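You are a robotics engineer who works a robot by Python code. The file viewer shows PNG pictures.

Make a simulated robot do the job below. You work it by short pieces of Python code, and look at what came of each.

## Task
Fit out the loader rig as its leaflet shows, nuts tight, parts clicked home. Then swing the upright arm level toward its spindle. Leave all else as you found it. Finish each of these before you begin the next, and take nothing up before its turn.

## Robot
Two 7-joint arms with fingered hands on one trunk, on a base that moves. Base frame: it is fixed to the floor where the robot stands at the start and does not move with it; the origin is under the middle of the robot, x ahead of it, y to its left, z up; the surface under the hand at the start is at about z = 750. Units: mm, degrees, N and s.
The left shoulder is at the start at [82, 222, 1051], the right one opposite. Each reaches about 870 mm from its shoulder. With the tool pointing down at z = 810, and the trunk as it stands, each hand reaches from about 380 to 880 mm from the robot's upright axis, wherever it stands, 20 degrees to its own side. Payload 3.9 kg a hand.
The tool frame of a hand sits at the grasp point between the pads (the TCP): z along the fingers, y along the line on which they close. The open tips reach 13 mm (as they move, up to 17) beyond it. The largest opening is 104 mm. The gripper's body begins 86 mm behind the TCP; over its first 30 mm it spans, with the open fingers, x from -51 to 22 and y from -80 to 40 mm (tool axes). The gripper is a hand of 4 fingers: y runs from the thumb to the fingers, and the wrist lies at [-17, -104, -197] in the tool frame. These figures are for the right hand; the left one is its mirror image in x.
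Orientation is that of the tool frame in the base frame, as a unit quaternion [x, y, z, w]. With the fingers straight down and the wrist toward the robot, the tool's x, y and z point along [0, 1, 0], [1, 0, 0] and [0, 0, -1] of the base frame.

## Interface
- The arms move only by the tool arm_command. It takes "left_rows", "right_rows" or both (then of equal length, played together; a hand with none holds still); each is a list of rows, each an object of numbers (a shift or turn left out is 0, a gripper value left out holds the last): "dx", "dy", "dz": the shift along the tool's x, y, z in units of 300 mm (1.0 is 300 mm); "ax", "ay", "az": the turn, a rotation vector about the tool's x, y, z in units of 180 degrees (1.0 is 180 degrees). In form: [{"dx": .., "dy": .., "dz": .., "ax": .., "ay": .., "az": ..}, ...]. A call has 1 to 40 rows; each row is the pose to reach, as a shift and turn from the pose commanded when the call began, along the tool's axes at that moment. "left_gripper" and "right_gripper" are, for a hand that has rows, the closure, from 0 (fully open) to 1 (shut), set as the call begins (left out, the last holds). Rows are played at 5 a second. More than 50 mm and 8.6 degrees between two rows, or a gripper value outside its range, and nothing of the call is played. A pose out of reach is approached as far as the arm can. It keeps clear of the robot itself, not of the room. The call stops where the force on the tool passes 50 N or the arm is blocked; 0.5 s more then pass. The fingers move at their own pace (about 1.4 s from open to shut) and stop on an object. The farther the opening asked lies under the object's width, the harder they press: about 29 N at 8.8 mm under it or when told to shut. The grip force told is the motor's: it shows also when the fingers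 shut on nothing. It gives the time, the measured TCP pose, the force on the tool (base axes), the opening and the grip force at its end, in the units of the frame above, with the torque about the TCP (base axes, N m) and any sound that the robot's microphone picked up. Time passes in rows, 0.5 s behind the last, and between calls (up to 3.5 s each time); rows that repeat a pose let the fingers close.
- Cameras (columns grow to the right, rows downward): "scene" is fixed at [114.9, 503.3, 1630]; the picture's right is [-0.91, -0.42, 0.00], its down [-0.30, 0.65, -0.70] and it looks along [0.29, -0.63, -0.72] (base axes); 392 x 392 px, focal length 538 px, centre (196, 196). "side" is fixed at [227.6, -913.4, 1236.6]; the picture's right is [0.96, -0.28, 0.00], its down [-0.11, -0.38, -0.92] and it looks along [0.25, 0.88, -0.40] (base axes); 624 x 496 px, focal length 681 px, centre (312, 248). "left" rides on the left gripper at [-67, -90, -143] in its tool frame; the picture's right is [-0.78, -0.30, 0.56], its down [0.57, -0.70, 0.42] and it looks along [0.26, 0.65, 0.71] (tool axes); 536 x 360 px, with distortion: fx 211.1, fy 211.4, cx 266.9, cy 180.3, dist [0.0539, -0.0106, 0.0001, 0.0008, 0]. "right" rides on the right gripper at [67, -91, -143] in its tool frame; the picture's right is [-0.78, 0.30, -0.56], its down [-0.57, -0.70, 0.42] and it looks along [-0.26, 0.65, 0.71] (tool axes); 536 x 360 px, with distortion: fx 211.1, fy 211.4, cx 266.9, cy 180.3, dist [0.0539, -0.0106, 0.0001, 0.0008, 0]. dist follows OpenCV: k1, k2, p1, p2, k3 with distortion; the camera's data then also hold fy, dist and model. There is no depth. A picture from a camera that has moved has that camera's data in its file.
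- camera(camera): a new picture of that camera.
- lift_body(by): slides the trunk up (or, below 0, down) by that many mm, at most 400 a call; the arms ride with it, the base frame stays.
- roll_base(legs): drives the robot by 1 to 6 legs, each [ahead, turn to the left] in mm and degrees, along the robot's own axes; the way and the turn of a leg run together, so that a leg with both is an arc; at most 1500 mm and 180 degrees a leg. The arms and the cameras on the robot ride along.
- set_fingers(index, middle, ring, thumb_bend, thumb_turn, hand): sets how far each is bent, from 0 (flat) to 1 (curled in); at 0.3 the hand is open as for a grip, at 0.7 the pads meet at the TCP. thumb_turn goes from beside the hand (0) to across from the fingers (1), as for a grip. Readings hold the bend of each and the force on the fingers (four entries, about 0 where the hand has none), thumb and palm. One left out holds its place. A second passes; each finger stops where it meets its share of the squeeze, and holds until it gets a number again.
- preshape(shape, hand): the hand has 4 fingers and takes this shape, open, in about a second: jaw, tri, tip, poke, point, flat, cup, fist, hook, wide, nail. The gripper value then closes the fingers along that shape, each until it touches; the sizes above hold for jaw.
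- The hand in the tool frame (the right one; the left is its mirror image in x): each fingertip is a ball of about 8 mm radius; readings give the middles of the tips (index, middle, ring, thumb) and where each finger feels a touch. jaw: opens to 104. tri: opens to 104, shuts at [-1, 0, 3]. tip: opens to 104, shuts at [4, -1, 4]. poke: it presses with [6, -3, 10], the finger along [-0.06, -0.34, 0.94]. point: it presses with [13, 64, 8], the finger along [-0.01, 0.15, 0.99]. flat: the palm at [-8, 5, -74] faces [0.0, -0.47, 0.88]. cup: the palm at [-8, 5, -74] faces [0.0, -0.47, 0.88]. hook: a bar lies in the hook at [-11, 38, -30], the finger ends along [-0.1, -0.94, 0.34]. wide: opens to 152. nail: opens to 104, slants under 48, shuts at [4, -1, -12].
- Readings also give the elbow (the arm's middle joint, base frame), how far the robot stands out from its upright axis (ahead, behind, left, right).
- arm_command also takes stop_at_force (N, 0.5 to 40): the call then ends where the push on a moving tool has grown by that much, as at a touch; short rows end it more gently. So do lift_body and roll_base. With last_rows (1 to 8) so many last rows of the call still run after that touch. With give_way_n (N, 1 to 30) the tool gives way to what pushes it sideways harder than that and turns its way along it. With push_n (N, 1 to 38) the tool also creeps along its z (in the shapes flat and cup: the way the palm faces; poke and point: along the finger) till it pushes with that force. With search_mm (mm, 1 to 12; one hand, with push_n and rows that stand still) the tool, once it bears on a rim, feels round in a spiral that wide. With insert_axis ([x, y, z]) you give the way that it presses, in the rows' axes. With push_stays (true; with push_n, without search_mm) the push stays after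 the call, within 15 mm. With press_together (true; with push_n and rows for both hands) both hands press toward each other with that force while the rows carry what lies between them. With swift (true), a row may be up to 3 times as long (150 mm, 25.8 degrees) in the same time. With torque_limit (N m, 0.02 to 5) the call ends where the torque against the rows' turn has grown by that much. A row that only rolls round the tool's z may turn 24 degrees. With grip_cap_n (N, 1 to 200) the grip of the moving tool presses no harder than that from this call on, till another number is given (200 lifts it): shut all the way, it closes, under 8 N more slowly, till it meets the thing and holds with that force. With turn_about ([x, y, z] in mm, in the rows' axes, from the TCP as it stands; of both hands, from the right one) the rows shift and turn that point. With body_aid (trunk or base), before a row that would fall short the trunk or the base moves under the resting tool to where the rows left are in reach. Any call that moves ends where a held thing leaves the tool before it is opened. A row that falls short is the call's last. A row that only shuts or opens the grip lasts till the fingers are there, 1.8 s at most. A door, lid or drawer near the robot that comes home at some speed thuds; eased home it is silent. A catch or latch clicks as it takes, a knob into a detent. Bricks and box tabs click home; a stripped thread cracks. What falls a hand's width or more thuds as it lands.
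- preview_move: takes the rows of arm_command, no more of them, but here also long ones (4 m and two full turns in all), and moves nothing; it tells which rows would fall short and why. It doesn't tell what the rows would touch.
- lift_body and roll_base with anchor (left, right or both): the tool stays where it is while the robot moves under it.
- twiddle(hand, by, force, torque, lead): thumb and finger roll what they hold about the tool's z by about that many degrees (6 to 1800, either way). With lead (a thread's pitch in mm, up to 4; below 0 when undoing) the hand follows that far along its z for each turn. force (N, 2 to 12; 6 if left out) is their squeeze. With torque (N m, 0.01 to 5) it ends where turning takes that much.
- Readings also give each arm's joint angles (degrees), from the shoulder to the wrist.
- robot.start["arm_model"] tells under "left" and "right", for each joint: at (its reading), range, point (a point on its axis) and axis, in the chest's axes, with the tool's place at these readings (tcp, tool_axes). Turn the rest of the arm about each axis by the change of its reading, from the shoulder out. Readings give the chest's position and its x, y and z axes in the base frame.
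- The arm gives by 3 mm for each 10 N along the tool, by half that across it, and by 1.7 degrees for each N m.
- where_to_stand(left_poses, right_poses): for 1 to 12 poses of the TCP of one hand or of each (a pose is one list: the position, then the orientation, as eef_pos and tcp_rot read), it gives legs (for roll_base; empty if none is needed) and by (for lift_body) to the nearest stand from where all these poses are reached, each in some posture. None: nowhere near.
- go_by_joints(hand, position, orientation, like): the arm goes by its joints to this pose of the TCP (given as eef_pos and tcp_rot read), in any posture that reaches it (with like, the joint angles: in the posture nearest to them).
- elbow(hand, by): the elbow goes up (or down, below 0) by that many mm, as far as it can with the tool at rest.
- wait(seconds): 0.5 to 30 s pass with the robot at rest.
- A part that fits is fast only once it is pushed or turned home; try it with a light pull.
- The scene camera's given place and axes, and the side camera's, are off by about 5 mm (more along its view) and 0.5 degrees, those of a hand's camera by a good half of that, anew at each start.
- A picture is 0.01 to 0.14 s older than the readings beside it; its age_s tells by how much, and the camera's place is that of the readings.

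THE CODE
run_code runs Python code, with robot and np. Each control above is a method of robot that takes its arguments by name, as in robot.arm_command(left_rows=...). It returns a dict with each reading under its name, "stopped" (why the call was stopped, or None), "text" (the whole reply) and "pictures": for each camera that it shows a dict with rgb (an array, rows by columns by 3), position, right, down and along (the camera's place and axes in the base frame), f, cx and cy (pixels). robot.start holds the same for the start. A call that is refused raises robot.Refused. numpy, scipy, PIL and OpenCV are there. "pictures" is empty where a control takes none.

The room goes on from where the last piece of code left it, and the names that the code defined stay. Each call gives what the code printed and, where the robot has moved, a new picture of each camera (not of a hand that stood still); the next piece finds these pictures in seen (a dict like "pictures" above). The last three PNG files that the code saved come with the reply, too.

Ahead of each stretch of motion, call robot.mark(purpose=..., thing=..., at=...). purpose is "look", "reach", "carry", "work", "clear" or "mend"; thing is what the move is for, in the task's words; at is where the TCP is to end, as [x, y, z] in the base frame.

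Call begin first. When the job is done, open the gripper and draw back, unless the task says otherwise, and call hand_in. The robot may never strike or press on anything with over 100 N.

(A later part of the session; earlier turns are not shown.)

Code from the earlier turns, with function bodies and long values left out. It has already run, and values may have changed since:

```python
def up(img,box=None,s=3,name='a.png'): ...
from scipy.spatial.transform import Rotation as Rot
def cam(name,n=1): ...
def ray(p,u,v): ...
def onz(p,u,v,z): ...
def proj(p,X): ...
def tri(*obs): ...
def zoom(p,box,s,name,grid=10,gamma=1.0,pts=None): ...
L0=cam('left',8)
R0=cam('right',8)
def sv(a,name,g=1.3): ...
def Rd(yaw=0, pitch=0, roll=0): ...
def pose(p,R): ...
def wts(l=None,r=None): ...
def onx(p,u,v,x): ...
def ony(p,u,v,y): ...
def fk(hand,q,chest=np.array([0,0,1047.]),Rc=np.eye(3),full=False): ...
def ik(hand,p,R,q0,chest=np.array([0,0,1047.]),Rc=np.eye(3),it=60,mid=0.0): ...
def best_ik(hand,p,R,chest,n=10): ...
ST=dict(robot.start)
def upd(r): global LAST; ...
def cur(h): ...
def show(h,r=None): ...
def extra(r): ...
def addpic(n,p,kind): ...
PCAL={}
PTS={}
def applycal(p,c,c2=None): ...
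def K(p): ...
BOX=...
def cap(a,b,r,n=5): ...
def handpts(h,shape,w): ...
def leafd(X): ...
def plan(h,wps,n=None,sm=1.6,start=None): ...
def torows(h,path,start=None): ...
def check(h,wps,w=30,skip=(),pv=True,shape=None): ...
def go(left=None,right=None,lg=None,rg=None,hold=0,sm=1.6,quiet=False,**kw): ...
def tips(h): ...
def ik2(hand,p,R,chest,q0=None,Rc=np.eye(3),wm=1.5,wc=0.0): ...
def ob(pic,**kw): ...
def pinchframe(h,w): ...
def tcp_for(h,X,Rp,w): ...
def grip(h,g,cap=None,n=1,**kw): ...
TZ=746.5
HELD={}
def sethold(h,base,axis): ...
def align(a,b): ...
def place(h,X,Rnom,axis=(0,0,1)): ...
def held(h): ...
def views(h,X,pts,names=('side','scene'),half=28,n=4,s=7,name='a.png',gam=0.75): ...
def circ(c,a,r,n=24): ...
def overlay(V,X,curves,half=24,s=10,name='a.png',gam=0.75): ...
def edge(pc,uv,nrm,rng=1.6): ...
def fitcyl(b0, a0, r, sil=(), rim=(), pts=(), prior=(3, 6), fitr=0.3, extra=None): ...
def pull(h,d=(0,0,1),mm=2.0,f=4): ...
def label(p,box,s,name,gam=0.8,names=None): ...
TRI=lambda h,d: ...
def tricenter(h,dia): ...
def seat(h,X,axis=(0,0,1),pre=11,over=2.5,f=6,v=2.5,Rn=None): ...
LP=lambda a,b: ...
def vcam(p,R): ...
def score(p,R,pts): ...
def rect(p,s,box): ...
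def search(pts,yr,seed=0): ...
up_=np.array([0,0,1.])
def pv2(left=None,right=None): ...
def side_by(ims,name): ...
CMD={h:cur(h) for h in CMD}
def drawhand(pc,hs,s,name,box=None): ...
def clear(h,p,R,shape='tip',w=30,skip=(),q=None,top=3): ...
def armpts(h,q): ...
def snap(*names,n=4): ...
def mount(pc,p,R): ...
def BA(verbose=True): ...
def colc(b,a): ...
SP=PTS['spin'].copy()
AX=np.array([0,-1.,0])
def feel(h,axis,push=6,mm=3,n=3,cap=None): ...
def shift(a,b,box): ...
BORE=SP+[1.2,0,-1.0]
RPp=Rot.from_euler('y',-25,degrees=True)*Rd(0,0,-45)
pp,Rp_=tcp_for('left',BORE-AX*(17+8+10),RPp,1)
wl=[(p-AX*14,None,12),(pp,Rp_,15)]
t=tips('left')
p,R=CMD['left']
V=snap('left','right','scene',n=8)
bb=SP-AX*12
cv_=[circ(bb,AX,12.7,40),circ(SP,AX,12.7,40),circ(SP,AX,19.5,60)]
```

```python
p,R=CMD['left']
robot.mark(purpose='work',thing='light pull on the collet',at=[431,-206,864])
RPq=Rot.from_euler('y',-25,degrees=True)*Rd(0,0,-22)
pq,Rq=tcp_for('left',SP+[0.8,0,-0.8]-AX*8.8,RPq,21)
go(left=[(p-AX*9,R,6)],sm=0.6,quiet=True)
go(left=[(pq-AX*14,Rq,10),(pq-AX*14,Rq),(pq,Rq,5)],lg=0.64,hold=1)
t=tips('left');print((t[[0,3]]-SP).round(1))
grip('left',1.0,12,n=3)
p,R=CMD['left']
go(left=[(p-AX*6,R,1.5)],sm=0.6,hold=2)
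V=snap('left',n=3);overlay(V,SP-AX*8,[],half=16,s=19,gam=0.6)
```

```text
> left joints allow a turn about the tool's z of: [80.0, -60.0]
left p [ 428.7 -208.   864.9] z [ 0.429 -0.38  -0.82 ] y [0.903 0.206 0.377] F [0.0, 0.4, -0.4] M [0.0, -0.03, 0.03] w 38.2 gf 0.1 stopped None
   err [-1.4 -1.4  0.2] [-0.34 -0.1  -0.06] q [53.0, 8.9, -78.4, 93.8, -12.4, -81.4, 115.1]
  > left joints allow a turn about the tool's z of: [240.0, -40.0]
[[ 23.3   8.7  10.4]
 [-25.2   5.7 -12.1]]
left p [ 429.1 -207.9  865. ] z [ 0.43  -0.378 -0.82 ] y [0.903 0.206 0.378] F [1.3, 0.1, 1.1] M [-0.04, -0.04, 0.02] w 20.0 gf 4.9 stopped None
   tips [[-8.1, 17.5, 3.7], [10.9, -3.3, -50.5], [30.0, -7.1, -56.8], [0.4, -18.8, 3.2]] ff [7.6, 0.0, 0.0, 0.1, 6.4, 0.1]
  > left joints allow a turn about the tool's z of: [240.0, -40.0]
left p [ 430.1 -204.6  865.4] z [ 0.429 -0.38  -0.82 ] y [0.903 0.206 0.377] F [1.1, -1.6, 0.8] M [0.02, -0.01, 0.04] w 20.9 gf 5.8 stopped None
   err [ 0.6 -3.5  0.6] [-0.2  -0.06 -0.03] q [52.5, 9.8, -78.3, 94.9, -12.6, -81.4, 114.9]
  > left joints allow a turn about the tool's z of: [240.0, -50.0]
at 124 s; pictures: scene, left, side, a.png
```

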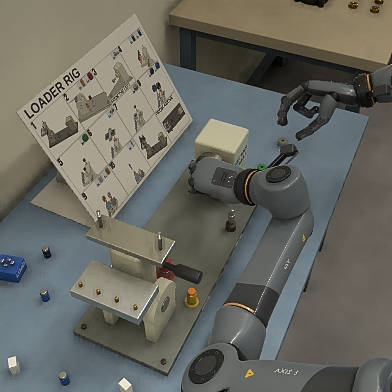

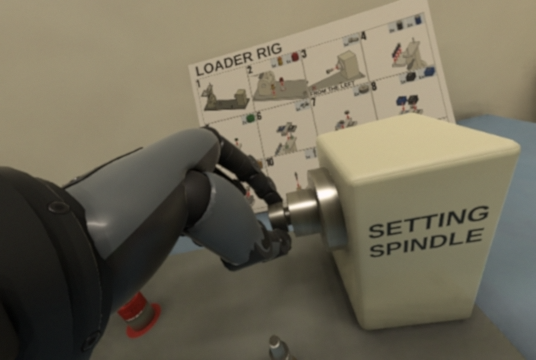

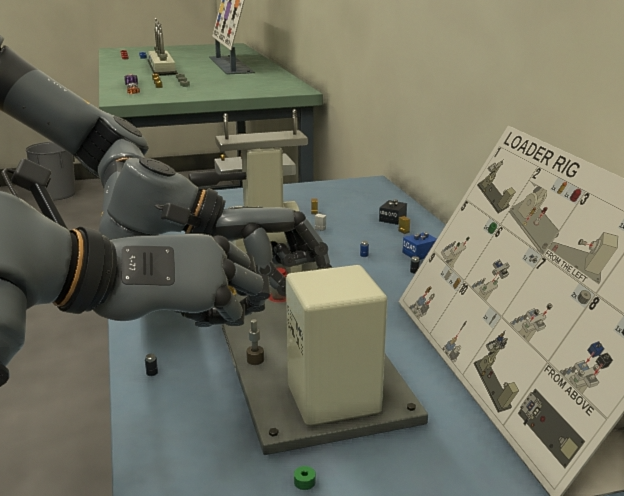

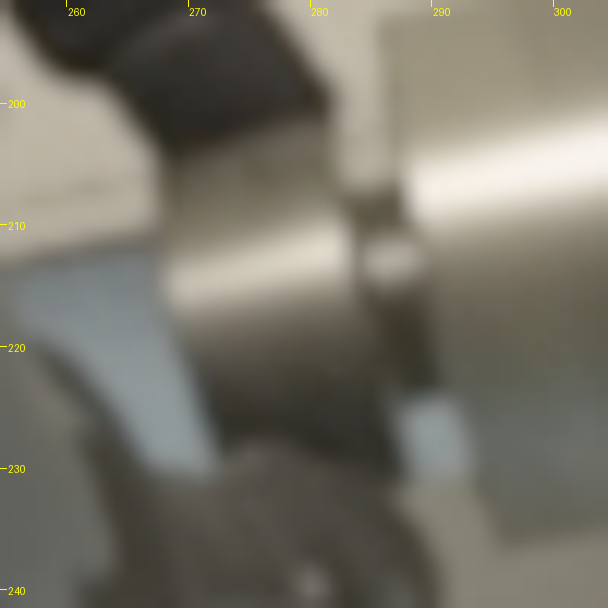

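```python
p,R=CMD['left'];t=tips('left');m=t[[0,3]].mean(0);off=p-cur('left')[0];print(m-SP,off)
cen=np.array([m[0],0,m[2]])+off*[1,0,1]
def about(p,R,ang,dy):
    Q=Rot.from_euler('y',ang,degrees=True);return Q.apply(p-cen)+cen+[0,dy,0],Q*R
wl=[(*about(p,R,12,9),6),(*about(p,R,12,-11),3.5)]
tw=[about(p,R,12-d,-11) for d in range(4,41,4)]
check('left',wl+tw,w=21,pv=False,skip=('nose',))
robot.mark(purpose='mend',thing='collet, drawn back and pressed home again',at=[430,-210,865])
go(left=wl,sm=0.8);print(ST['left_fingertips'],ST['left_finger forces'])
```

```text
[ 0.5926395  11.1199025   0.22844167] [-0.33367601  2.07882813 -0.38023922]
left 15 rows; q end [ 42.   5. -81.  80. -53. -75. 124.] err 0.0 min margin 28 [(10.4, 'blkN', 14, [999, 999, 3]), (14.9, 'flange', 9, [0, -18, 2]), (25.7, 'handle', 7, [999, 999, 13]), (25.9, 'shaft', 14, [0, -32, -45])]
left p [ 432.3 -209.3  866. ] z [ 0.251 -0.376 -0.892] y [0.961 0.208 0.182] F [-1.9, 6.9, 0.1] M [0.0, 0.03, 0.07] w 21.4 gf 12.0 stopped None
   err [2.2 4.2 0.9] [ 0.07 -0.08  0.2 ] q [53.8, 7.0, -71.8, 93.7, 1.0, -83.2, 108.8]
  > left joints allow a turn about the tool's z of: [200.0, -40.0]
[[-8.4, 16.8, 3.9], [11.4, -1.4, -56.8], [30.5, -3.9, -63.6], [1.2, -18.6, 2.3]] [11.3, 0.0, 0.0, 0.0, 8.9, 0.0]
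at 126 s; pictures: scene, left, side
```

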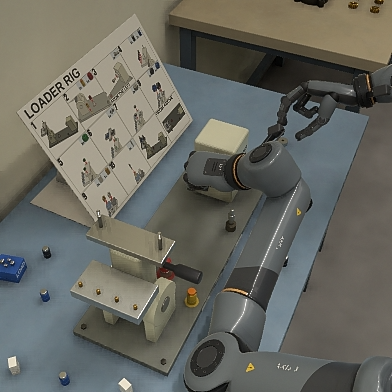

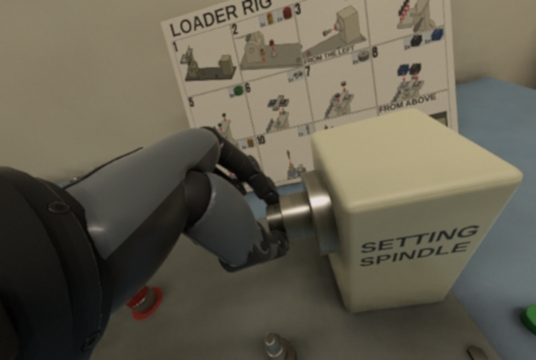

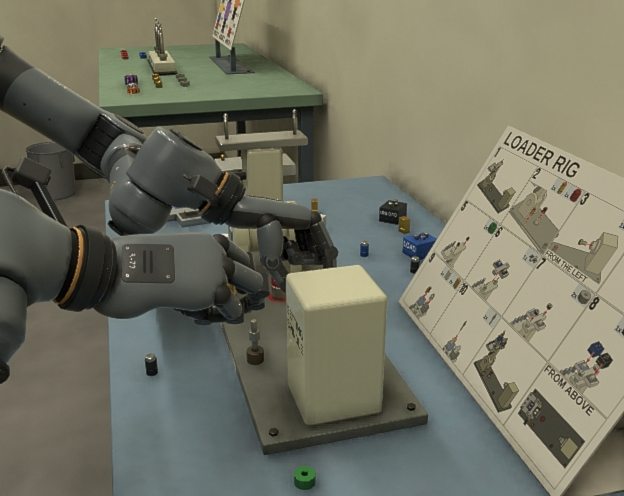

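```python
robot.mark(purpose='clear',thing='collet',at=[400,-150,930])
grip('left',0.66,n=1)
for n in('p1','p2','p3','p4','dNL','blue1','blue2','blkF','blkN'):print(n,PTS[n].round(1))
DZ=PTS['dNL'][2]
BOX['side']=((371,92,914),(490,158,DZ));BOX['collet']=((418,-221,851),(443,-208,877))
PIN={i:np.r_[PTS['p%d'%i][:2],DZ] for i in(1,2,3,4)}
def withbox(d,f):
    BOX.update(d)
    try: return f()
    finally:
        for k_ in d:BOX.pop(k_)
def chest_at(bx,cz):
    ST['chest position']=[bx,0,cz]
ch0=list(ST['chest position'])
for bx in(-100,-50):
  chest_at(bx,1117)
  for h,i,yaws in(('left',1,(-45,-60)),('left',3,(-45,-60)),('right',2,(45,60)),('right',4,(45,60))):
    for yaw in yaws:
        p,R=tcp_for(h,PIN[i]+[0,0,14],Rd(yaw),11);q,e,m=ik2(h,p,R,ST['chest position'],None)
        nb={'s%d'%j:(tuple(PIN[j]-[7,7,0]),tuple(PIN[j]+[7,7,25])) for j in PIN if j!=i}
        print(bx,h,i,yaw,q.round(),round(e),m.round(),withbox(nb,lambda:clear(h,p,R,'tip',24,('side',),q)))
  for h,n,yaws in(('left','blue2',(-45,-20)),('left','blue1',(-45,-70)),('right','blkF',(10,30)),('right','blkN',(30,50))):
    for yaw in yaws:
        p,R=tcp_for(h,np.r_[PTS[n][:2],TZ+14],Rd(yaw),11);q,e,m=ik2(h,p,R,ST['chest position'],None)
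        print(bx,h,n,yaw,q.round(),round(e),m.round(),clear(h,p,R,'tip',32,('table','blkN'),q))
ST['chest position']=ch0
```

```text
left p [ 432.9 -207.   864.2] z [ 0.254 -0.375 -0.891] y [0.96  0.21  0.185] F [-0.3, -0.2, -0.7] M [-0.02, 0.03, -0.01] w 36.2 gf 0.1 stopped None
   tips [[-9.3, 24.5, 3.4], [10.7, -4.0, -45.9], [30.1, -6.0, -55.4], [-0.3, -26.2, 3.1]] ff [0.0, 0.0, 0.1, 0.0, 0.1, 0.0]
  > left joints allow a turn about the tool's z of: [210.0, -40.0]
p1 [382.4 144.5 934.9]
p2 [414.2 144.8 934.9]
p3 [446.6 144.6 934.8]
p4 [478.3 144.9 934.8]
dNL [371.3 157.3 927.8]
blue1 [616.3 104.9 772.4]
blue2 [488.6 226.5 772.5]
blkF [673.3  19.3 772.3]
blkN [ 233.7 -163.6  772.2]
-100 left 1 -45 [ 24.  68. -22. 141.  57. -72.  36.] 0 3.0 [(1.4, 's2', [-7, 20, 4]), (18.3, 'arm', [-13, 37, -42]), (18.9, 'top', [-13, 37, -42])]
-100 left 1 -60 [ 24.  68. -19. 137.  71. -68.  16.] 0 7.0 [(6.9, 's2', [12, 8, -22]), (13.0, 'top', [-13, 37, -42]), (13.2, 'arm', [-13, 37, -42])]
-100 left 3 -45 [ 39.  69. -35. 129.  61. -66.  34.] 0 15.0 [(0.9, 's2', [0, -23, -10]), (1.3, 's4', [-7, 20, 4]), (19.0, 'top', [-13, 37, -42])]
-100 left 3 -60 [ 37.  66. -30. 124.  73. -66.  12.] 0 20.0 [(6.8, 's4', [12, 8, -22]), (6.9, 's2', [0, -23, -10]), (13.1, 'top', [-13, 37, -42])]
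-100 right 2 45 [ 106.   36.  -91.   93. -104.   51. -119.] 0 51.0 [(0.5, 's1', [0, -23, -10]), (1.8, 's3', [7, 20, 4]), (5.8, 'arm', [-38, 2, -34])]
-100 right 2 60 [ 101.   39.  -88.   91.  -96.   44. -143.] 0 29.0 [(6.5, 's1', [0, -23, -10]), (7.1, 's3', [-12, 8, -22]), (9.2, 'arm', [0, -33, -45])]
-100 right 4 45 [ 102.   32.  -90.   79.  -99.   49. -133.] 0 39.0 [(0.4, 's3', [0, -23, -10]), (7.1, 'top', [-38, -5, -46]), (14.7, 'arm', [0, -33, -45])]
-100 right 4 60 [  95.   34.  -84.   77.  -92.   46. -158.] 0 14.0 [(6.4, 's3', [0, -23, -10]), (9.0, 'arm', [0, -33, -45]), (9.7, 'top', [0, -33, -45])]
-100 left blue2 -45 [ 24.  61. -40. 108.  53. -46.  15.] 0 36.0 [(45.0, 'side', [-67, -91, -143]), (54.5, 'plate', [-8, 28, -8]), (92.8, 'brF', [-13, 39, -42])]
-100 left blue2 -20 [ 18.  53. -37. 110.  26. -59.  47.] 0 34.0 [(-0.8, 'side', [-67, -91, -143]), (60.0, 'brN', [-67, -91, -143]), (60.6, 'arm', [-67, -91, -143])]
-100 left blue1 -45 [ 52.  37. -55.  74.  54. -45.  16.] 0 60.0 [(-22.5, 'side', [999, 999, 10]), (7.8, 'arm', [999, 999, 3]), (15.3, 'top', [999, 999, 3])]
-100 left blue1 -70 [ 56.  31. -47.  59.  80. -53. -32.] 0 54.0 [(-1.2, 'side', [-60, -100, -160]), (42.7, 'top', [999, 999, 3]), (44.6, 'brF', [-67, -91, -143])]
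-100 right blkF 10 [  76.   -0.  -26.    9. -164.   43. -145.] 1 0.0 [(25.1, 'top', [999, 999, 0]), (40.5, 'leaf', [-30, 12, -95]), (45.9, 'studF', [999, 999, 0])]
-100 right blkF 30 [  77.    9.  -84.   14.  -90.   33. -172.] 5 0.0 [(37.7, 'leaf', [-30, -8, -112]), (48.3, 'top', [999, 999, 0]), (59.5, 'side', [60, -100, -160])]
-100 right blkN 30 [ -29.   52.   -6.  144. -151.   59. -157.] 0 0.0 [(62.8, 'plate', [-38, 31, -38]), (67.7, 'holder', [-38, 31, -38]), (69.6, 'shaft', [-38, 31, -38])]
-100 right blkN 50 [   3.   92.  -34.  140. -136.   32. -145.] 0 4.0 [(55.4, 'plate', [-38, 31, -38]), (59.1, 'holder', [-38, 31, -38]), (60.8, 'shaft', [-38, 31, -38])]
-50 left 1 -45 [  12.    3.  -10.  144.   18. -115.   -2.] 7 0.0 [(1.4, 's2', [-7, 20, 4]), (18.3, 'arm', [-13, 37, -42]), (18.9, 'top', [-13, 37, -42])]
-50 left 1 -60 [  13.   13.   -4.  144.   40. -113.   -5.] 0 0.0 [(6.9, 's2', [12, 8, -22]), (13.0, 'top', [-13, 37, -42]), (13.2, 'arm', [-13, 37, -42])]
-50 left 3 -45 [ 27.  69. -25. 138.  58. -71.  36.] 0 6.0 [(0.9, 's2', [0, -23, -10]), (1.3, 's4', [-7, 20, 4]), (19.0, 'top', [-13, 37, -42])]
-50 left 3 -60 [ 26.  64. -19. 134.  70. -71.  15.] 0 10.0 [(6.8, 's4', [12, 8, -22]), (6.9, 's2', [0, -23, -10]), (13.1, 'top', [-13, 37, -42])]
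-50 right 2 45 [ 109.   37.  -90.  102. -108.   54. -110.] 0 42.0 [(0.5, 's1', [0, -23, -10]), (1.8, 's3', [7, 20, 4]), (5.8, 'arm', [-38, 2, -34])]
-50 right 2 60 [ 105.   40.  -90.  101. -101.   45. -132.] 0 40.0 [(6.5, 's1', [0, -23, -10]), (7.1, 's3', [-12, 8, -22]), (9.2, 'arm', [0, -33, -45])]
-50 right 4 45 [ 105.   35.  -91.   90. -103.   51. -122.] 0 50.0 [(0.4, 's3', [0, -23, -10]), (7.1, 'top', [-38, -5, -46]), (14.7, 'arm', [0, -33, -45])]
-50 right 4 60 [ 100.   38.  -87.   88.  -95.   44. -146.] 0 26.0 [(6.4, 's3', [0, -23, -10]), (9.0, 'arm', [0, -33, -45]), (9.7, 'top', [0, -33, -45])]
-50 left blue2 -45 [  9.  57. -27. 117.  47. -52.  13.] 0 27.0 [(45.0, 'side', [-67, -91, -143]), (54.5, 'plate', [-8, 28, -8]), (92.8, 'brF', [-13, 39, -42])]
-50 left blue2 -20 [  9.  56. -34. 120.  22. -60.  50.] 0 24.0 [(-0.8, 'side', [-67, -91, -143]), (60.0, 'brN', [-67, -91, -143]), (60.6, 'arm', [-67, -91, -143])]
-50 left blue1 -45 [ 47.  45. -58.  89.  48. -46.  26.] 0 55.0 [(-29.7, 'side', [999, 999, 10]), (12.9, 'arm', [999, 999, 3]), (19.2, 'brF', [-67, -91, -143])]
-50 left blue1 -70 [ 50.  42. -53.  80.  78. -48. -19.] 0 64.0 [(-1.2, 'side', [-60, -100, -160]), (41.5, 'top', [999, 999, 3]), (44.6, 'brF', [-67, -91, -143])]
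-50 right blkF 10 [  85.   18.  -97.   43. -113.   45. -115.] 0 41.0 [(26.0, 'top', [999, 999, 0]), (40.5, 'leaf', [-30, 12, -95]), (47.9, 'studF', [999, 999, 0])]
-50 right blkF 30 [  81.   23.  -94.   44. -101.   33. -145.] 0 27.0 [(37.7, 'leaf', [-30, -8, -112]), (53.6, 'top', [999, 999, 0]), (59.5, 'side', [60, -100, -160])]
-50 right blkN 30 [ -44.   46.    0.  144. -144.   50. -172.] 24 0.0 [(62.8, 'plate', [-38, 31, -38]), (67.7, 'holder', [-38, 31, -38]), (69.6, 'shaft', [-38, 31, -38])]
-50 right blkN 50 [ -36.   76.   -3.  144. -134.   37. -167.] 0 0.0 [(55.4, 'plate', [-38, 31, -38]), (59.1, 'holder', [-38, 31, -38]), (60.8, 'shaft', [-38, 31, -38])]
at 129 s; pictures: scene, left, side
```

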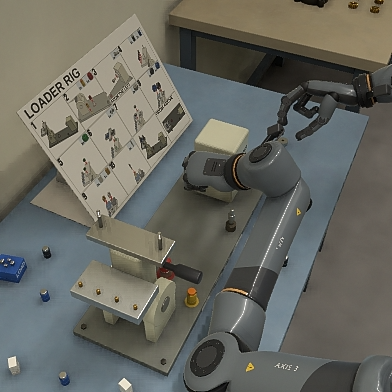

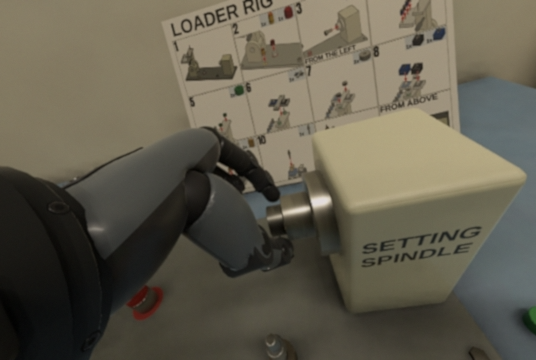

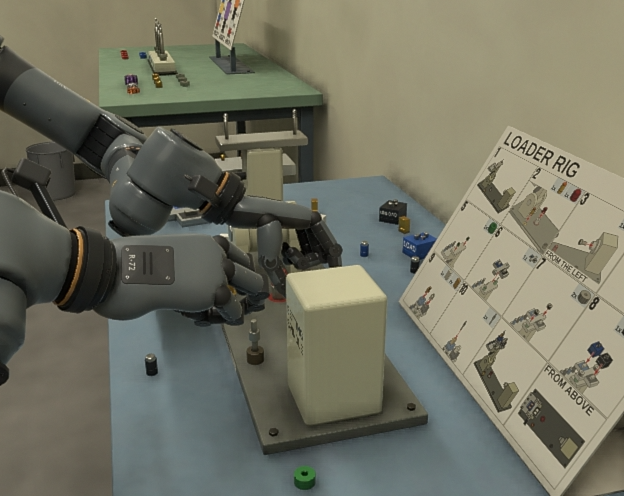

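```python
BN=np.r_[PTS['blkN'][:2],TZ]
p,R=CMD['left']
for yaw in(-60,-75,-90):
    pk,Rk=tcp_for('left',BN+[0,0,14],Rd(yaw),11)
    wl=[(p+[-6,22,14],R,20),((330,-160,880),Rd(yaw/2,0,-8)),(pk+[4,0,50],Rk),(pk,Rk,14)]
    check('left',wl,w=34,pv=False,skip=('blkN','table','nose','collet'));pv2(wl)
```

```text
left 15 rows; q end [ 51.  24. -91. 120.  10. -71.  71.] err 0.0 min margin 19 [(22.9, 'flange', 0, [0, -25, 2]), (24.5, 'handle', 0, [999, 999, 13]), (36.9, 'head', 0, [0, -25, 2]), (42.9, 'shaft', 8, [-7, 25, 4])]
every row is in reach
left 17 rows; q end [ 51.  27. -88. 121.  18. -61.  54.] err 0.0 min margin 18 [(22.6, 'flange', 0, [0, -25, 2]), (24.4, 'handle', 0, [999, 999, 13]), (36.6, 'head', 0, [0, -25, 2]), (42.5, 'shaft', 9, [-7, 25, 4])]
every row is in reach
left 19 rows; q end [ 52.  29. -85. 120.  31. -52.  35.] err 0.0 min margin 19 [(22.6, 'flange', 0, [0, -25, 2]), (24.4, 'handle', 0, [999, 999, 13]), (36.6, 'head', 0, [0, -25, 2]), (44.4, 'shaft', 10, [-7, 25, 4])]
every row is in reach
at 129 s; pictures: scene, side
```

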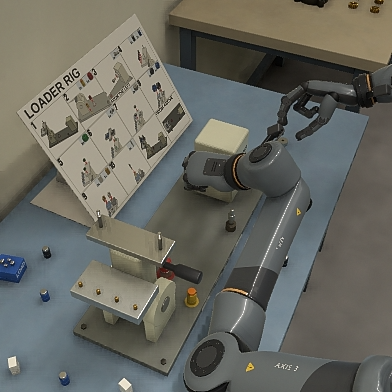

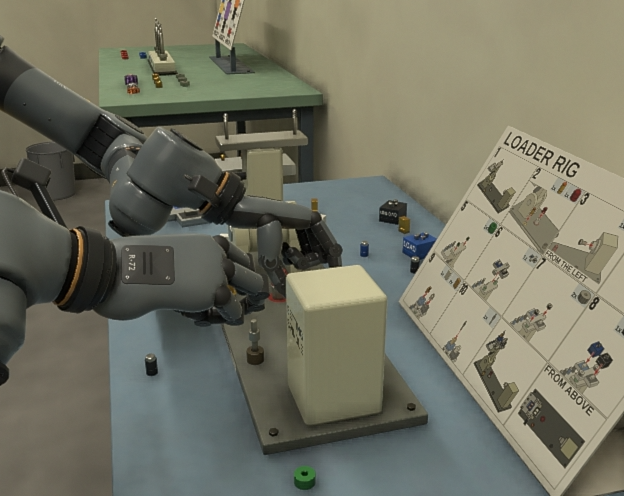

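```python
pk,Rk=tcp_for('left',BN+[0,0,14],Rd(-60),11)
wl=[(p+[-6,22,14],R,20),((330,-160,880),Rd(-30,0,-8)),(pk+[2,0,45],Rk),(pk,Rk,14)]
robot.mark(purpose='reach',thing='black fitting (step 4)',at=[float(x) for x in pk])
go(left=wl,hold=1)
def senc(b,a=(0,0,1)):
    a=np.array(a,float);return [circ(b,a,7.5),circ(b+21*a,a,7.5),circ(b+25.7*a,a,6.3)]
V=snap('left','side','scene','right');t=tips('left');print(t[[0,3]].mean(0)-BN)
overlay({n:V[n] for n in('left','side')},BN+[0,0,14],senc(BN)+[t[[0,3]]],half=18,s=18,gam=0.6)
overlay({n:V[n] for n in('scene','right')},SP-AX*5,[circ(SP-AX*12.5,AX,12.7),circ(SP,AX,19)],half=16,s=18,gam=0.7,name='b.png')
```

```text
left p [ 235.9 -162.5  764.9] z [ 0.023 -0.047 -0.999] y [ 0.702 -0.71   0.05 ] F [-0.1, 0.4, 1.7] M [0.02, -0.02, -0.01] w 36.3 gf 0.1 stopped None
   err [-1.1 -1.1  0.8] [ 0.    0.17 -0.46] q [49.4, 23.1, -89.8, 120.1, 10.3, -71.5, 69.2]
  > left joints allow a turn about the tool's z of: [60.0, -60.0]
[-1.75969211 -1.82193861 15.18930329]
at 132 s; pictures: scene, left, side, a.png, b.png
```

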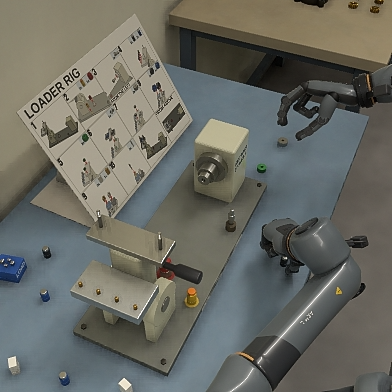

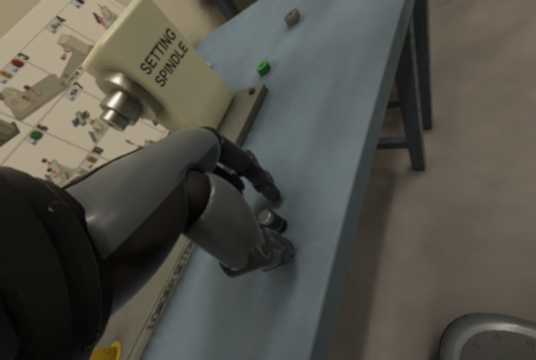

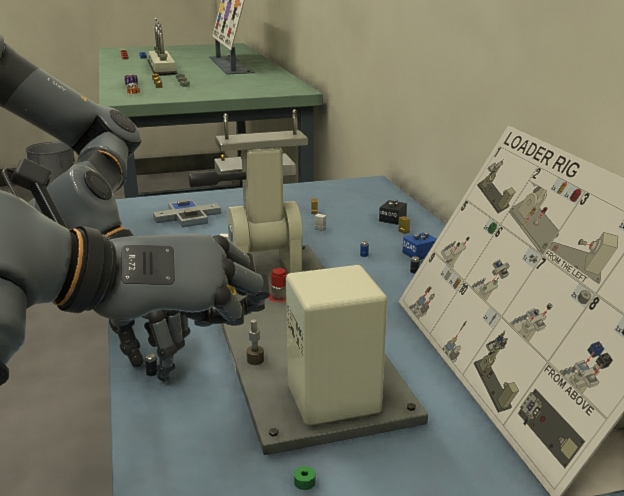

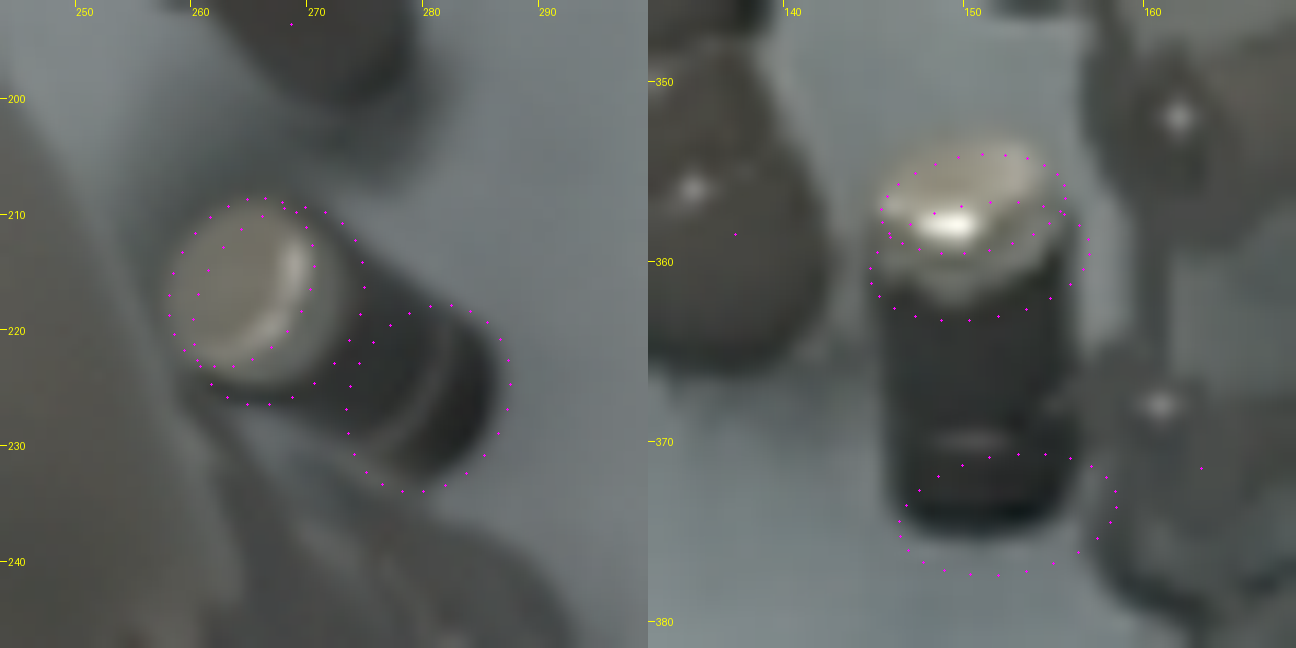

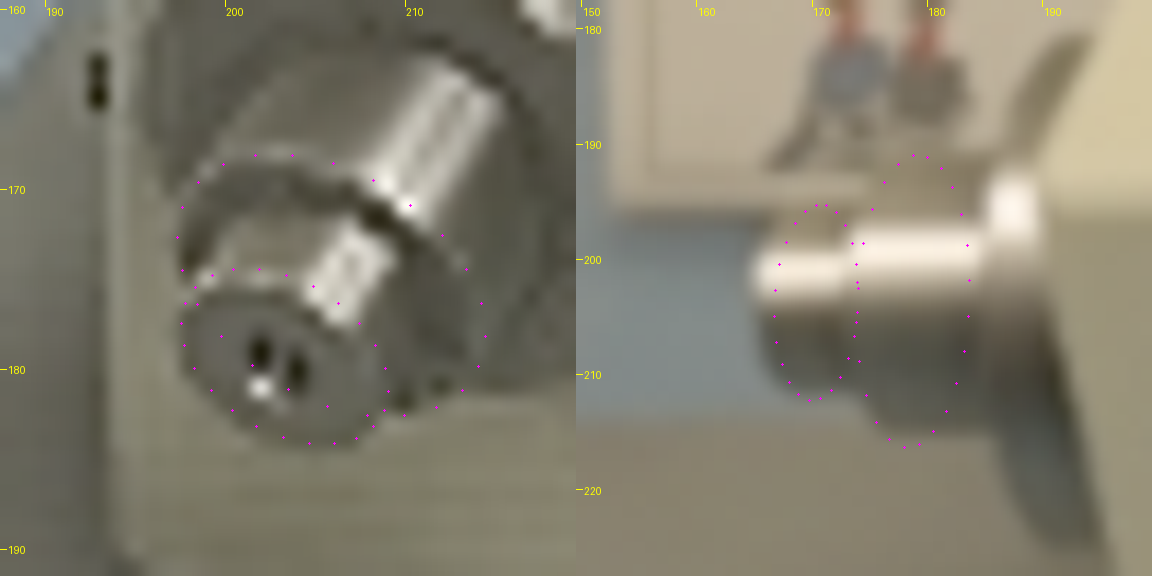

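```python
MNT={'left':[],'right':[]}
def _m(pc,p,R):
    M=np.array([pc['right'],pc['down'],pc['along']]).T
    return np.r_[R.inv().apply(np.array(pc['position'])-p),(R.inv()*Rot.from_matrix(M)).as_rotvec()]
for h,pc in(('left',L0),('right',R0)):MNT[h].append(_m(pc,np.array(robot.start[h+'_eef_pos']),Rot.from_quat(robot.start[h+'_tcp_rot'])))
MNT['left'].append(np.r_[-67.02,-89.61,-142.51,np.radians([-36.11,-47,-139.84])]);MNT['right'].append(np.r_[65.37,-91.1,-142.66,np.radians([-35.87,47.11,139.91])])
for h,s_ in(('left',-1),('right',1)):
    for i in range(4):MNT[h].append(np.r_[67*s_,-90.5,-143,np.mean(MNT[h],0)[3:]])
def snap(*names,n=4):
    V={nm:dict(cam(nm,n),kind=nm) for nm in names}
    for h in('left','right'):
        if h in V:
            m_=_m(V[h],*cur(h))
            if np.abs(m_[:3]-np.mean(MNT[h],0)[:3]).max()<3 and not any(np.allclose(m_,x) for x in MNT[h]):MNT[h].append(m_)
    return V
def campose(h,pc):
    m_=np.mean(MNT[h],0);q=applycal(pc,PCAL.get(pc.get('name'),np.zeros(6)))
    R=Rot.from_matrix(np.array([q['right'],q['down'],q['along']]).T)*Rot.from_rotvec(m_[3:]).inv()
    return q['position']-R.apply(m_[:3]),R
MNT['left'].append(_m(V['left'],*cur('left')))
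pc_,Rc_=campose('left',V['left']);print(pc_,cur('left')[0],CMD['left'][0])
kl=K(V['left']);top=onz(kl,264.2,215.7,772.5);print(top,BN)
inh=Rc_.inv().apply(top-[0,0,10]-pc_);c,F=pinchframe('left',11);print('part in tool',inh.round(1),'pinch centre',c)
```

```text
[ 235.47410683 -163.62206918  762.94302586] [ 235.9 -162.5  764.9] [ 236.58995655 -161.84506798  764.44563059]
[ 233.57378407 -163.60311073  772.5       ] [ 233.72414447 -163.59831676  746.5       ]
part in tool [-1.3 -1.4  0.4] pinch centre [-3.8475 -1.      3.65  ]
at 132 s; pictures: none, as the robot has not moved
```

```python
TZ=748.0
p,R=CMD['left'];go(left=[(p+R.apply([2.0,0,0])+[0,0,0.8],R,4)],sm=0.4,quiet=True)
grip('left',1.0,12,n=3)
V=snap('left','side');pc_,Rc_=campose('left',V['left'])
def senc(b,a=(0,0,1)):
    a=np.array(a,float);return [circ(b,a,7),circ(b+20*a,a,7),circ(b+24.3*a,a,6.1)]
BN[2]=TZ;t=tips('left');print(t[[0,3]].round(1),t[[0,3]].mean(0)-BN)
overlay(V,BN+[0,0,14],senc(BN)+[t[[0,3]]],half=16,s=20,gam=0.6)
sethold('left',BN,[0,0,1]);print(HELD['left'])
p2,R2=place('left',PIN[2]+[0,0,18],CMD['left'][1]);p,R=CMD['left']
wl=[(p+[0,0,40],R,25),((250,-80,920),R),((290,60,1010),R),((380,150,1010),R),(p2+[-4,2,18],R2,30),(p2,R2,14)]
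check('left',wl,w=12,pv=False,skip=('blkN','table'));pv2(wl)
```

```text
> left joints allow a turn about the tool's z of: [60.0, -60.0]
left p [ 235.9 -162.2  763.5] z [ 0.024 -0.048 -0.999] y [ 0.703 -0.709  0.051] F [-0.6, 0.0, -0.7] M [0.01, -0.04, 0.04] w 8.9 gf 12.3 stopped None
   tips [[-7.3, 11.9, 3.9], [11.1, -4.6, -53.2], [29.8, -6.0, -61.9], [2.1, -11.3, 3.1]] ff [10.9, 0.0, 0.1, 0.1, 11.3, 0.0]
  > left joints allow a turn about the tool's z of: [60.0, -60.0]
[[ 239.2 -176.   760.3]
 [ 229.5 -152.9  759.8]] [ 0.62329468 -0.81211092 12.06436843]
{'b': array([-2.26888552, -1.33522395, 15.49222297]), 'a': array([-0.01684238,  0.05147216, -0.9985324 ])}
left 17 rows; q end [ 29.  58. -17. 130.  70. -77.  12.] err 0.0 min margin 0 [(19.9, 'top', 11, [-7, 14, 4]), (20.7, 'arm', 16, [-10, 24, -19]), (20.8, 'side', 16, [0, -14, 2]), (22.4, 'studN', 11, [-10, 24, -19])]
left hand would fall short: row 8, 9, 10, 11, 12, 13 (row 8: joint 4, 6 at its end (1 is at the shoulder); short by 12.0 mm and 0.0 degrees; another posture of the arm reaches the last pose; with body_aid the robot looks for a place from which the rows are in reach)
at 135 s; pictures: scene, left, side, a.png
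```

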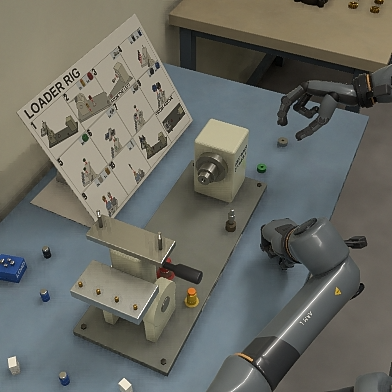

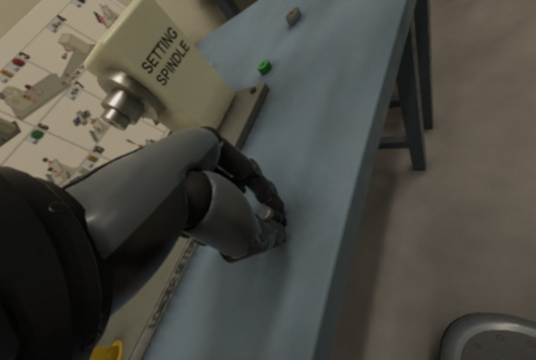

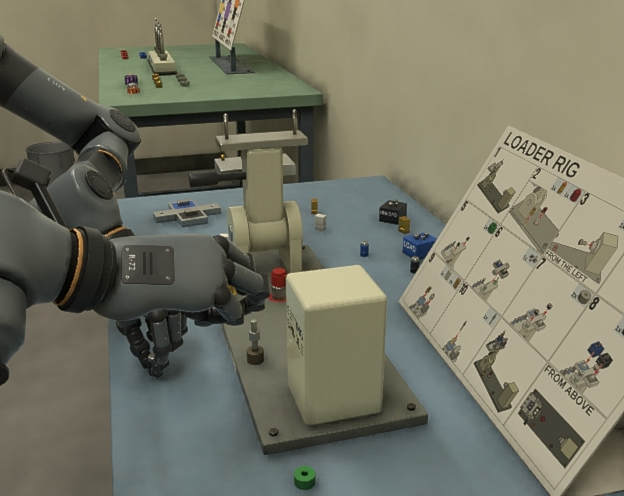

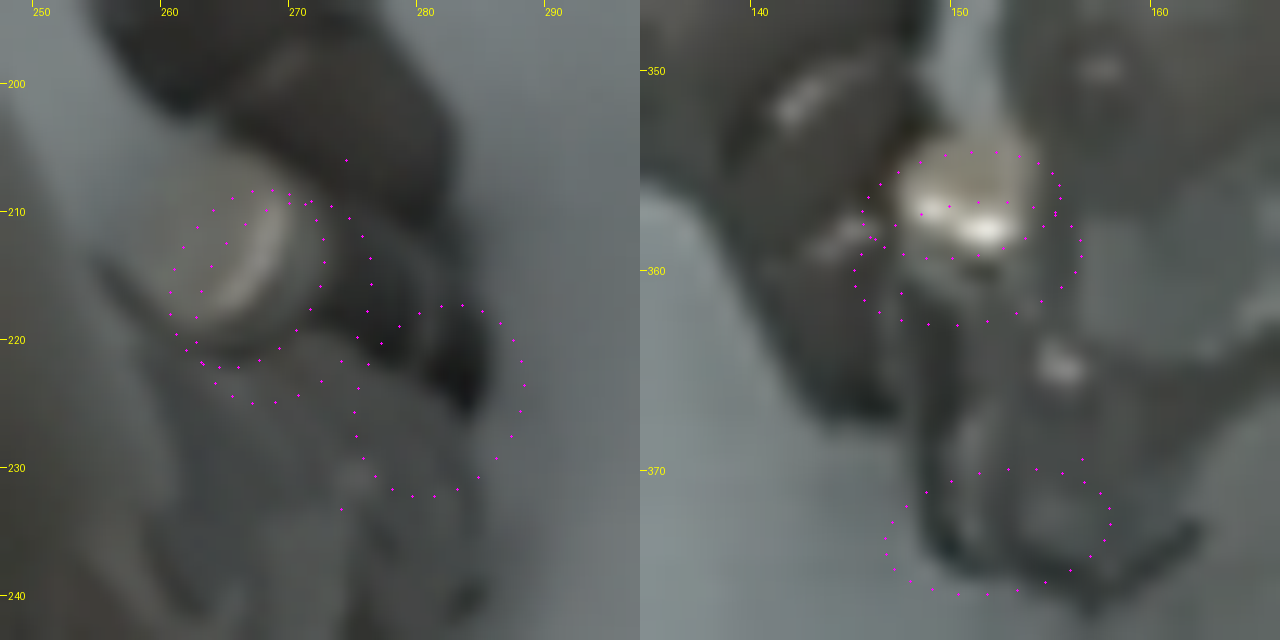

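```python
wl=[(p+[0,0,40],R,25),((290,-130,930),R),((380,-40,1065),R),((410,100,1070),R),(p2+[0,10,65],R2),(p2,R2,16)]
check('left',wl,w=12,pv=False,skip=('blkN','table'))
if pv2(wl):
    BOX.pop('blkN')
    robot.mark(purpose='carry',thing='black fitting to pin 2',at=[float(x) for x in p2-[0,0,18]])
    go(left=wl,hold=1);print(ST['left_fingertips'],ST['left_elbow'])
    V=snap('left','scene','right');b,a=held('left')
    pins=[circ(PIN[i]+[0,0,z],up_,2.8,10) for i in PIN for z in(0,7.5)]
    overlay({n:V[n] for n in('left','scene')},PIN[2]+[0,0,15],senc(b,a)+pins,half=30,s=12,gam=0.6)
```

```text
left 20 rows; q end [ 41.  79. -35. 132.  80. -58.  17.] err 0.0 min margin 10 [(20.7, 'arm', 19, [-10, 24, -19]), (20.8, 'side', 19, [0, -14, 2]), (21.4, 'top', 19, [-12, 29, -30]), (35.4, 'studN', 11, [0, -14, 2])]
every row is in reach
left p [416.7 144.9 961.2] z [ 0.024 -0.048 -0.999] y [ 0.703 -0.709  0.051] F [1.2, -0.5, 0.0] M [-0.01, 0.02, 0.01] w 8.9 gf 12.3 stopped None
   err [ 0.3 -1.3 -0.1] [-0.   -0.   -0.18] q [32.2, 65.2, -21.7, 130.6, 73.5, -71.2, 14.2]
  > left joints allow a turn about the tool's z of: [190.0, -140.0]
[[-7.3, 11.9, 3.9], [11.0, -1.9, -56.9], [30.8, -5.1, -64.7], [-0.2, -12.9, 2.7]] [111.3, 466.1, 1026.9]
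at 139 s; pictures: scene, left, side, a.png
```

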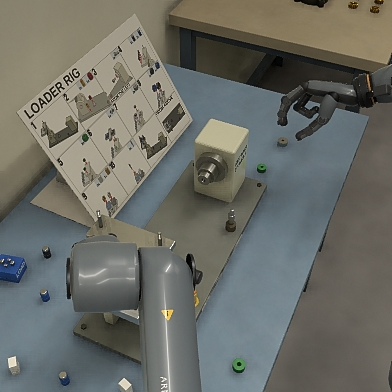

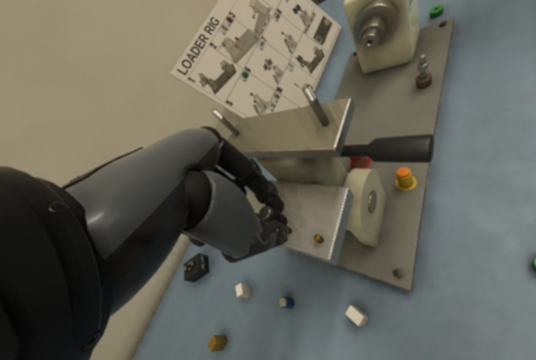

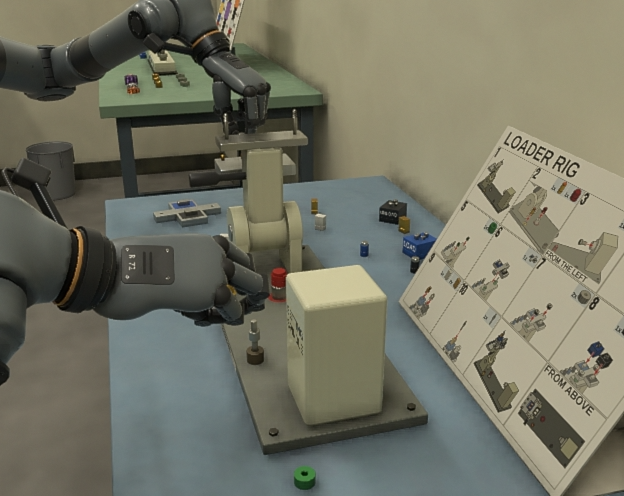

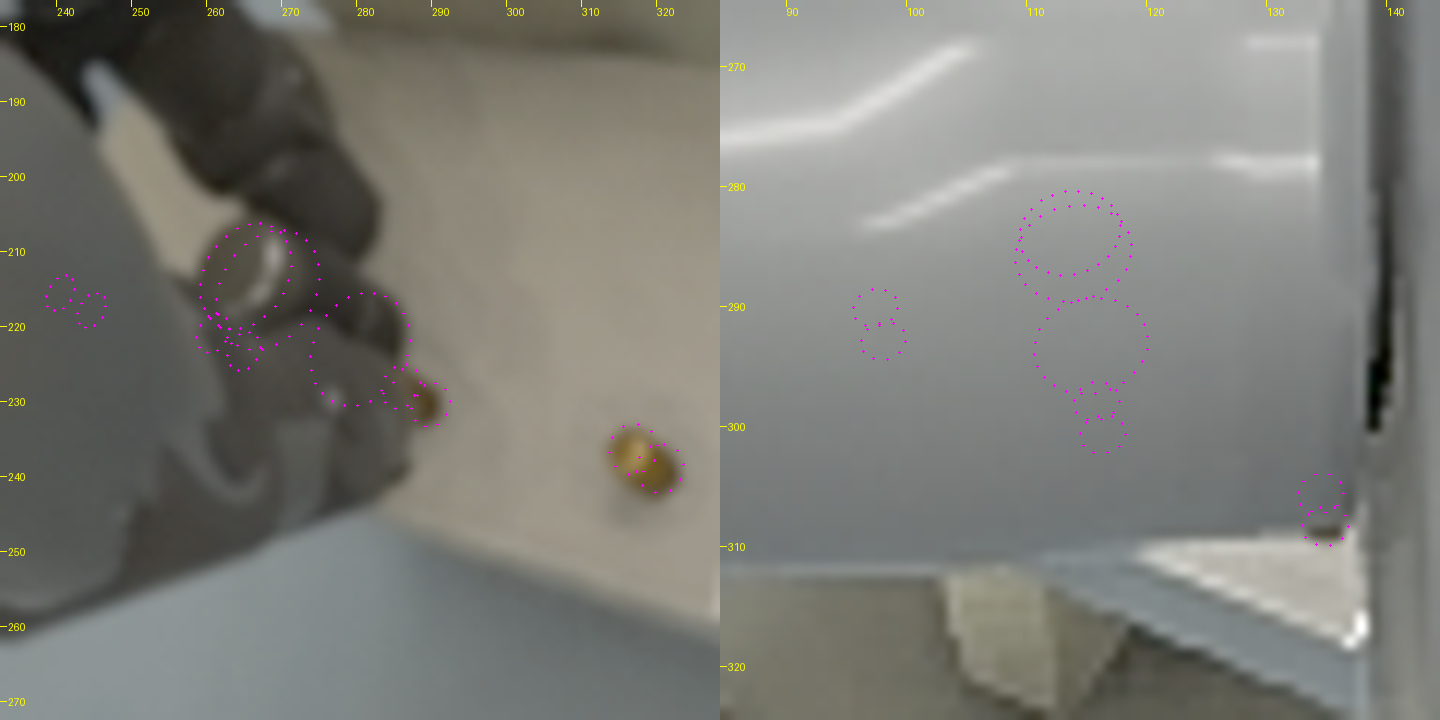

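```python
robot.mark(purpose='work',thing='press the black fitting onto pin 2',at=[float(x) for x in p2-[0,0,18]])
seat('left',PIN[2]+[-0.4,-0.3,0],pre=11,over=4,f=7)
V=snap('left');overlay(V,PIN[2]+[0,0,15],senc(PIN[2])+pins,half=24,s=12,gam=0.6)
```

```text
> left joints allow a turn about the tool's z of: [190.0, -140.0]
  > heard: snap
  > stopped in row 8 (left hand): the force on the tool changed by as much as was asked; the commanded pose now lies on the row's line, as far along as the tool got
left p [415.3 146.  944.2] z [ 0.024 -0.048 -0.999] y [ 0.703 -0.709  0.051] F [-0.3, 1.7, 1.9] M [0.02, 0.03, -0.01] w 8.3 gf 11.9 stopped stopped in row 8 (left hand): the force on the tool changed by as much as was asked; the commanded pose now lies on the row's line, as far along as the tool got
held-target [-0.7  0.1  0.9] [-0.  0.  1.] [[-8.0, 10.4, 3.6], [11.0, -1.9, -56.9], [30.8, -5.1, -64.7], [1.8, -12.8, 2.7]]
at 142 s; pictures: scene, left, side, a.png
```

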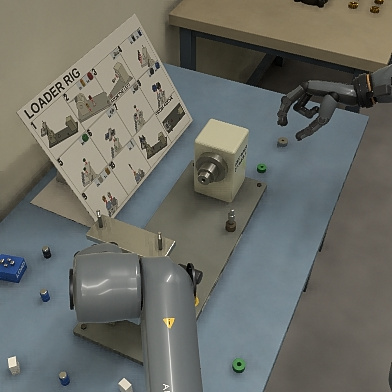

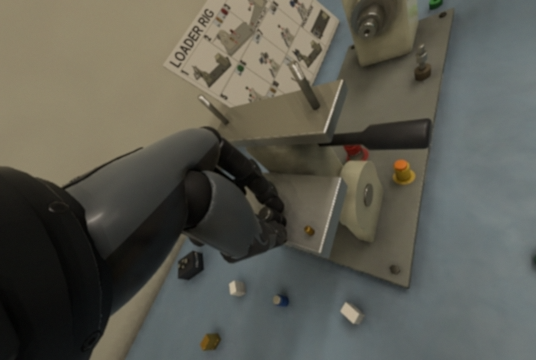

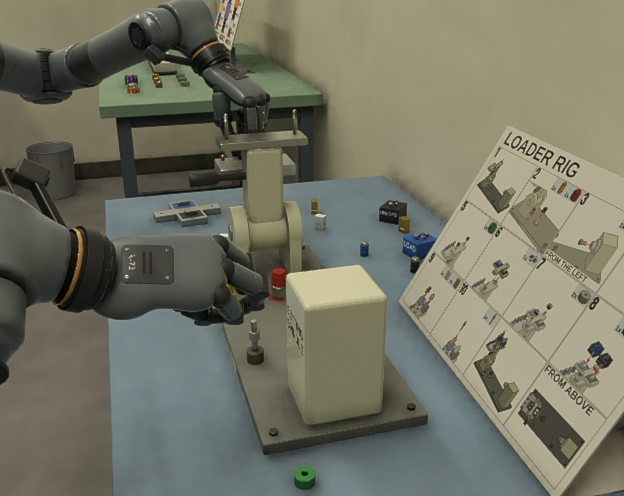

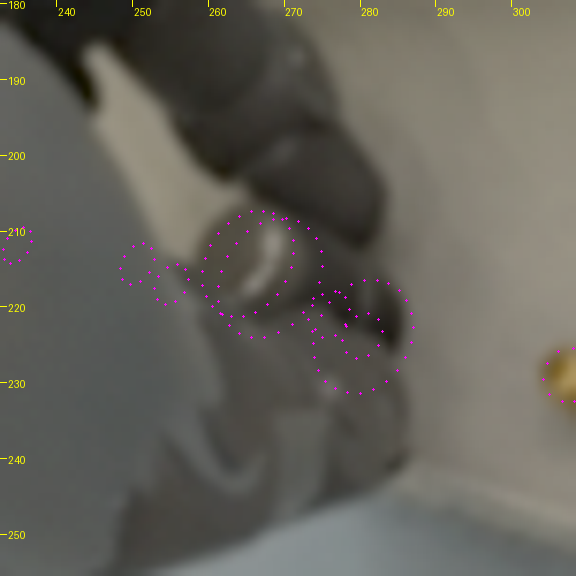

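```python
def pull(h,d=(0,0,1),mm=4.0):
    p,R=CMD[h];d=np.array(d,float);p0=cur(h)[0]
    r=go(**{h:[(p+d*mm,R,2.0)]},sm=0.5,hold=1,quiet=True);print('PULL moved',(cur(h)[0]-p0).round(1),'F',ST[h+'_force']);return r
robot.mark(purpose='work',thing='light pull on the black fitting',at=[415,146,946])
pull('left',mm=4)
def boxpin(i): BOX['s%d'%i]=(tuple(PIN[i]-[6,6,0]),tuple(PIN[i]+[6,6,24.5]))
if ST['left_force'][2]<-1.5:
    robot.mark(purpose='clear',thing='black fitting',at=[418,150,985])
    grip('left',0.76)
    B2=np.r_[PTS['blue2'][:2],TZ];pk,Rk=tcp_for('left',B2+[0,0,13],Rd(-60),9);p,R=CMD['left']
    wl=[(p+[0,2,32],R,20),((445,205,990),R),((485,228,900),R),(pk+[0,0,40],Rk),(pk,Rk,14)]
    check('left',wl,w=30,pv=False,skip=('table',))
    if pv2(wl):
        robot.mark(purpose='reach',thing='blue fitting (step 4)',at=[float(x) for x in pk])
        go(left=wl,lg=0.7,hold=1);boxpin(2)
        V=snap('left','scene');t=tips('left');print(t[[0,3]].mean(0)-B2,campose('left',V['left'])[0]-pk)
        overlay({'left':V['left']},B2+[0,0,14],senc(B2)+[t[[0,3]]],half=16,s=18,gam=0.6)
```

```text
> left joints allow a turn about the tool's z of: [190.0, -140.0]
PULL moved [ 1.5 -0.2 -0.3] F [-0.8, 1.7, -4.4]
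left p [416.4 145.5 943.6] z [ 0.024 -0.047 -0.999] y [ 0.704 -0.708  0.05 ] F [-0.1, -0.5, -0.1] M [0.03, 0.03, 0.0] w 23.5 gf 0.1 stopped None
   tips [[-8.1, 18.7, 3.4], [11.0, -4.0, -45.5], [29.8, -7.3, -53.7], [0.7, -21.9, 2.7]] ff [0.0, 0.0, 0.0, 0.0, 0.0, 0.0]
  > left joints allow a turn about the tool's z of: [190.0, -140.0]
left 13 rows; q end [ 26.  59. -36. 103.  70. -49. -10.] err 0.0 min margin 14 [(9.0, 'side', 0, [0, -23, 2]), (12.6, 'top', 0, [-13, 38, -42]), (13.0, 'arm', 0, [-12, 35, -30]), (50.5, 'plate', 12, [-8, 27, -8])]
every row is in reach
left p [492.1 227.8 767.7] z [ 0.029 -0.053 -0.998] y [ 0.718 -0.694  0.058] F [0.1, 0.7, 0.4] M [0.0, 0.03, 0.01] w 29.5 gf 0.2 stopped None
   err [ 0.3 -0.9  3.1] [-0.17 -0.02 -0.13] q [22.7, 54.9, -29.9, 103.4, 67.5, -53.6, -12.1]
  > left joints allow a turn about the tool's z of: [160.0, -160.0]
[-0.26542174 -1.14703777 15.76304181] [ 0.07892064 -0.75620918  3.01814787]
at 148 s; pictures: scene, left, side, a.png
```

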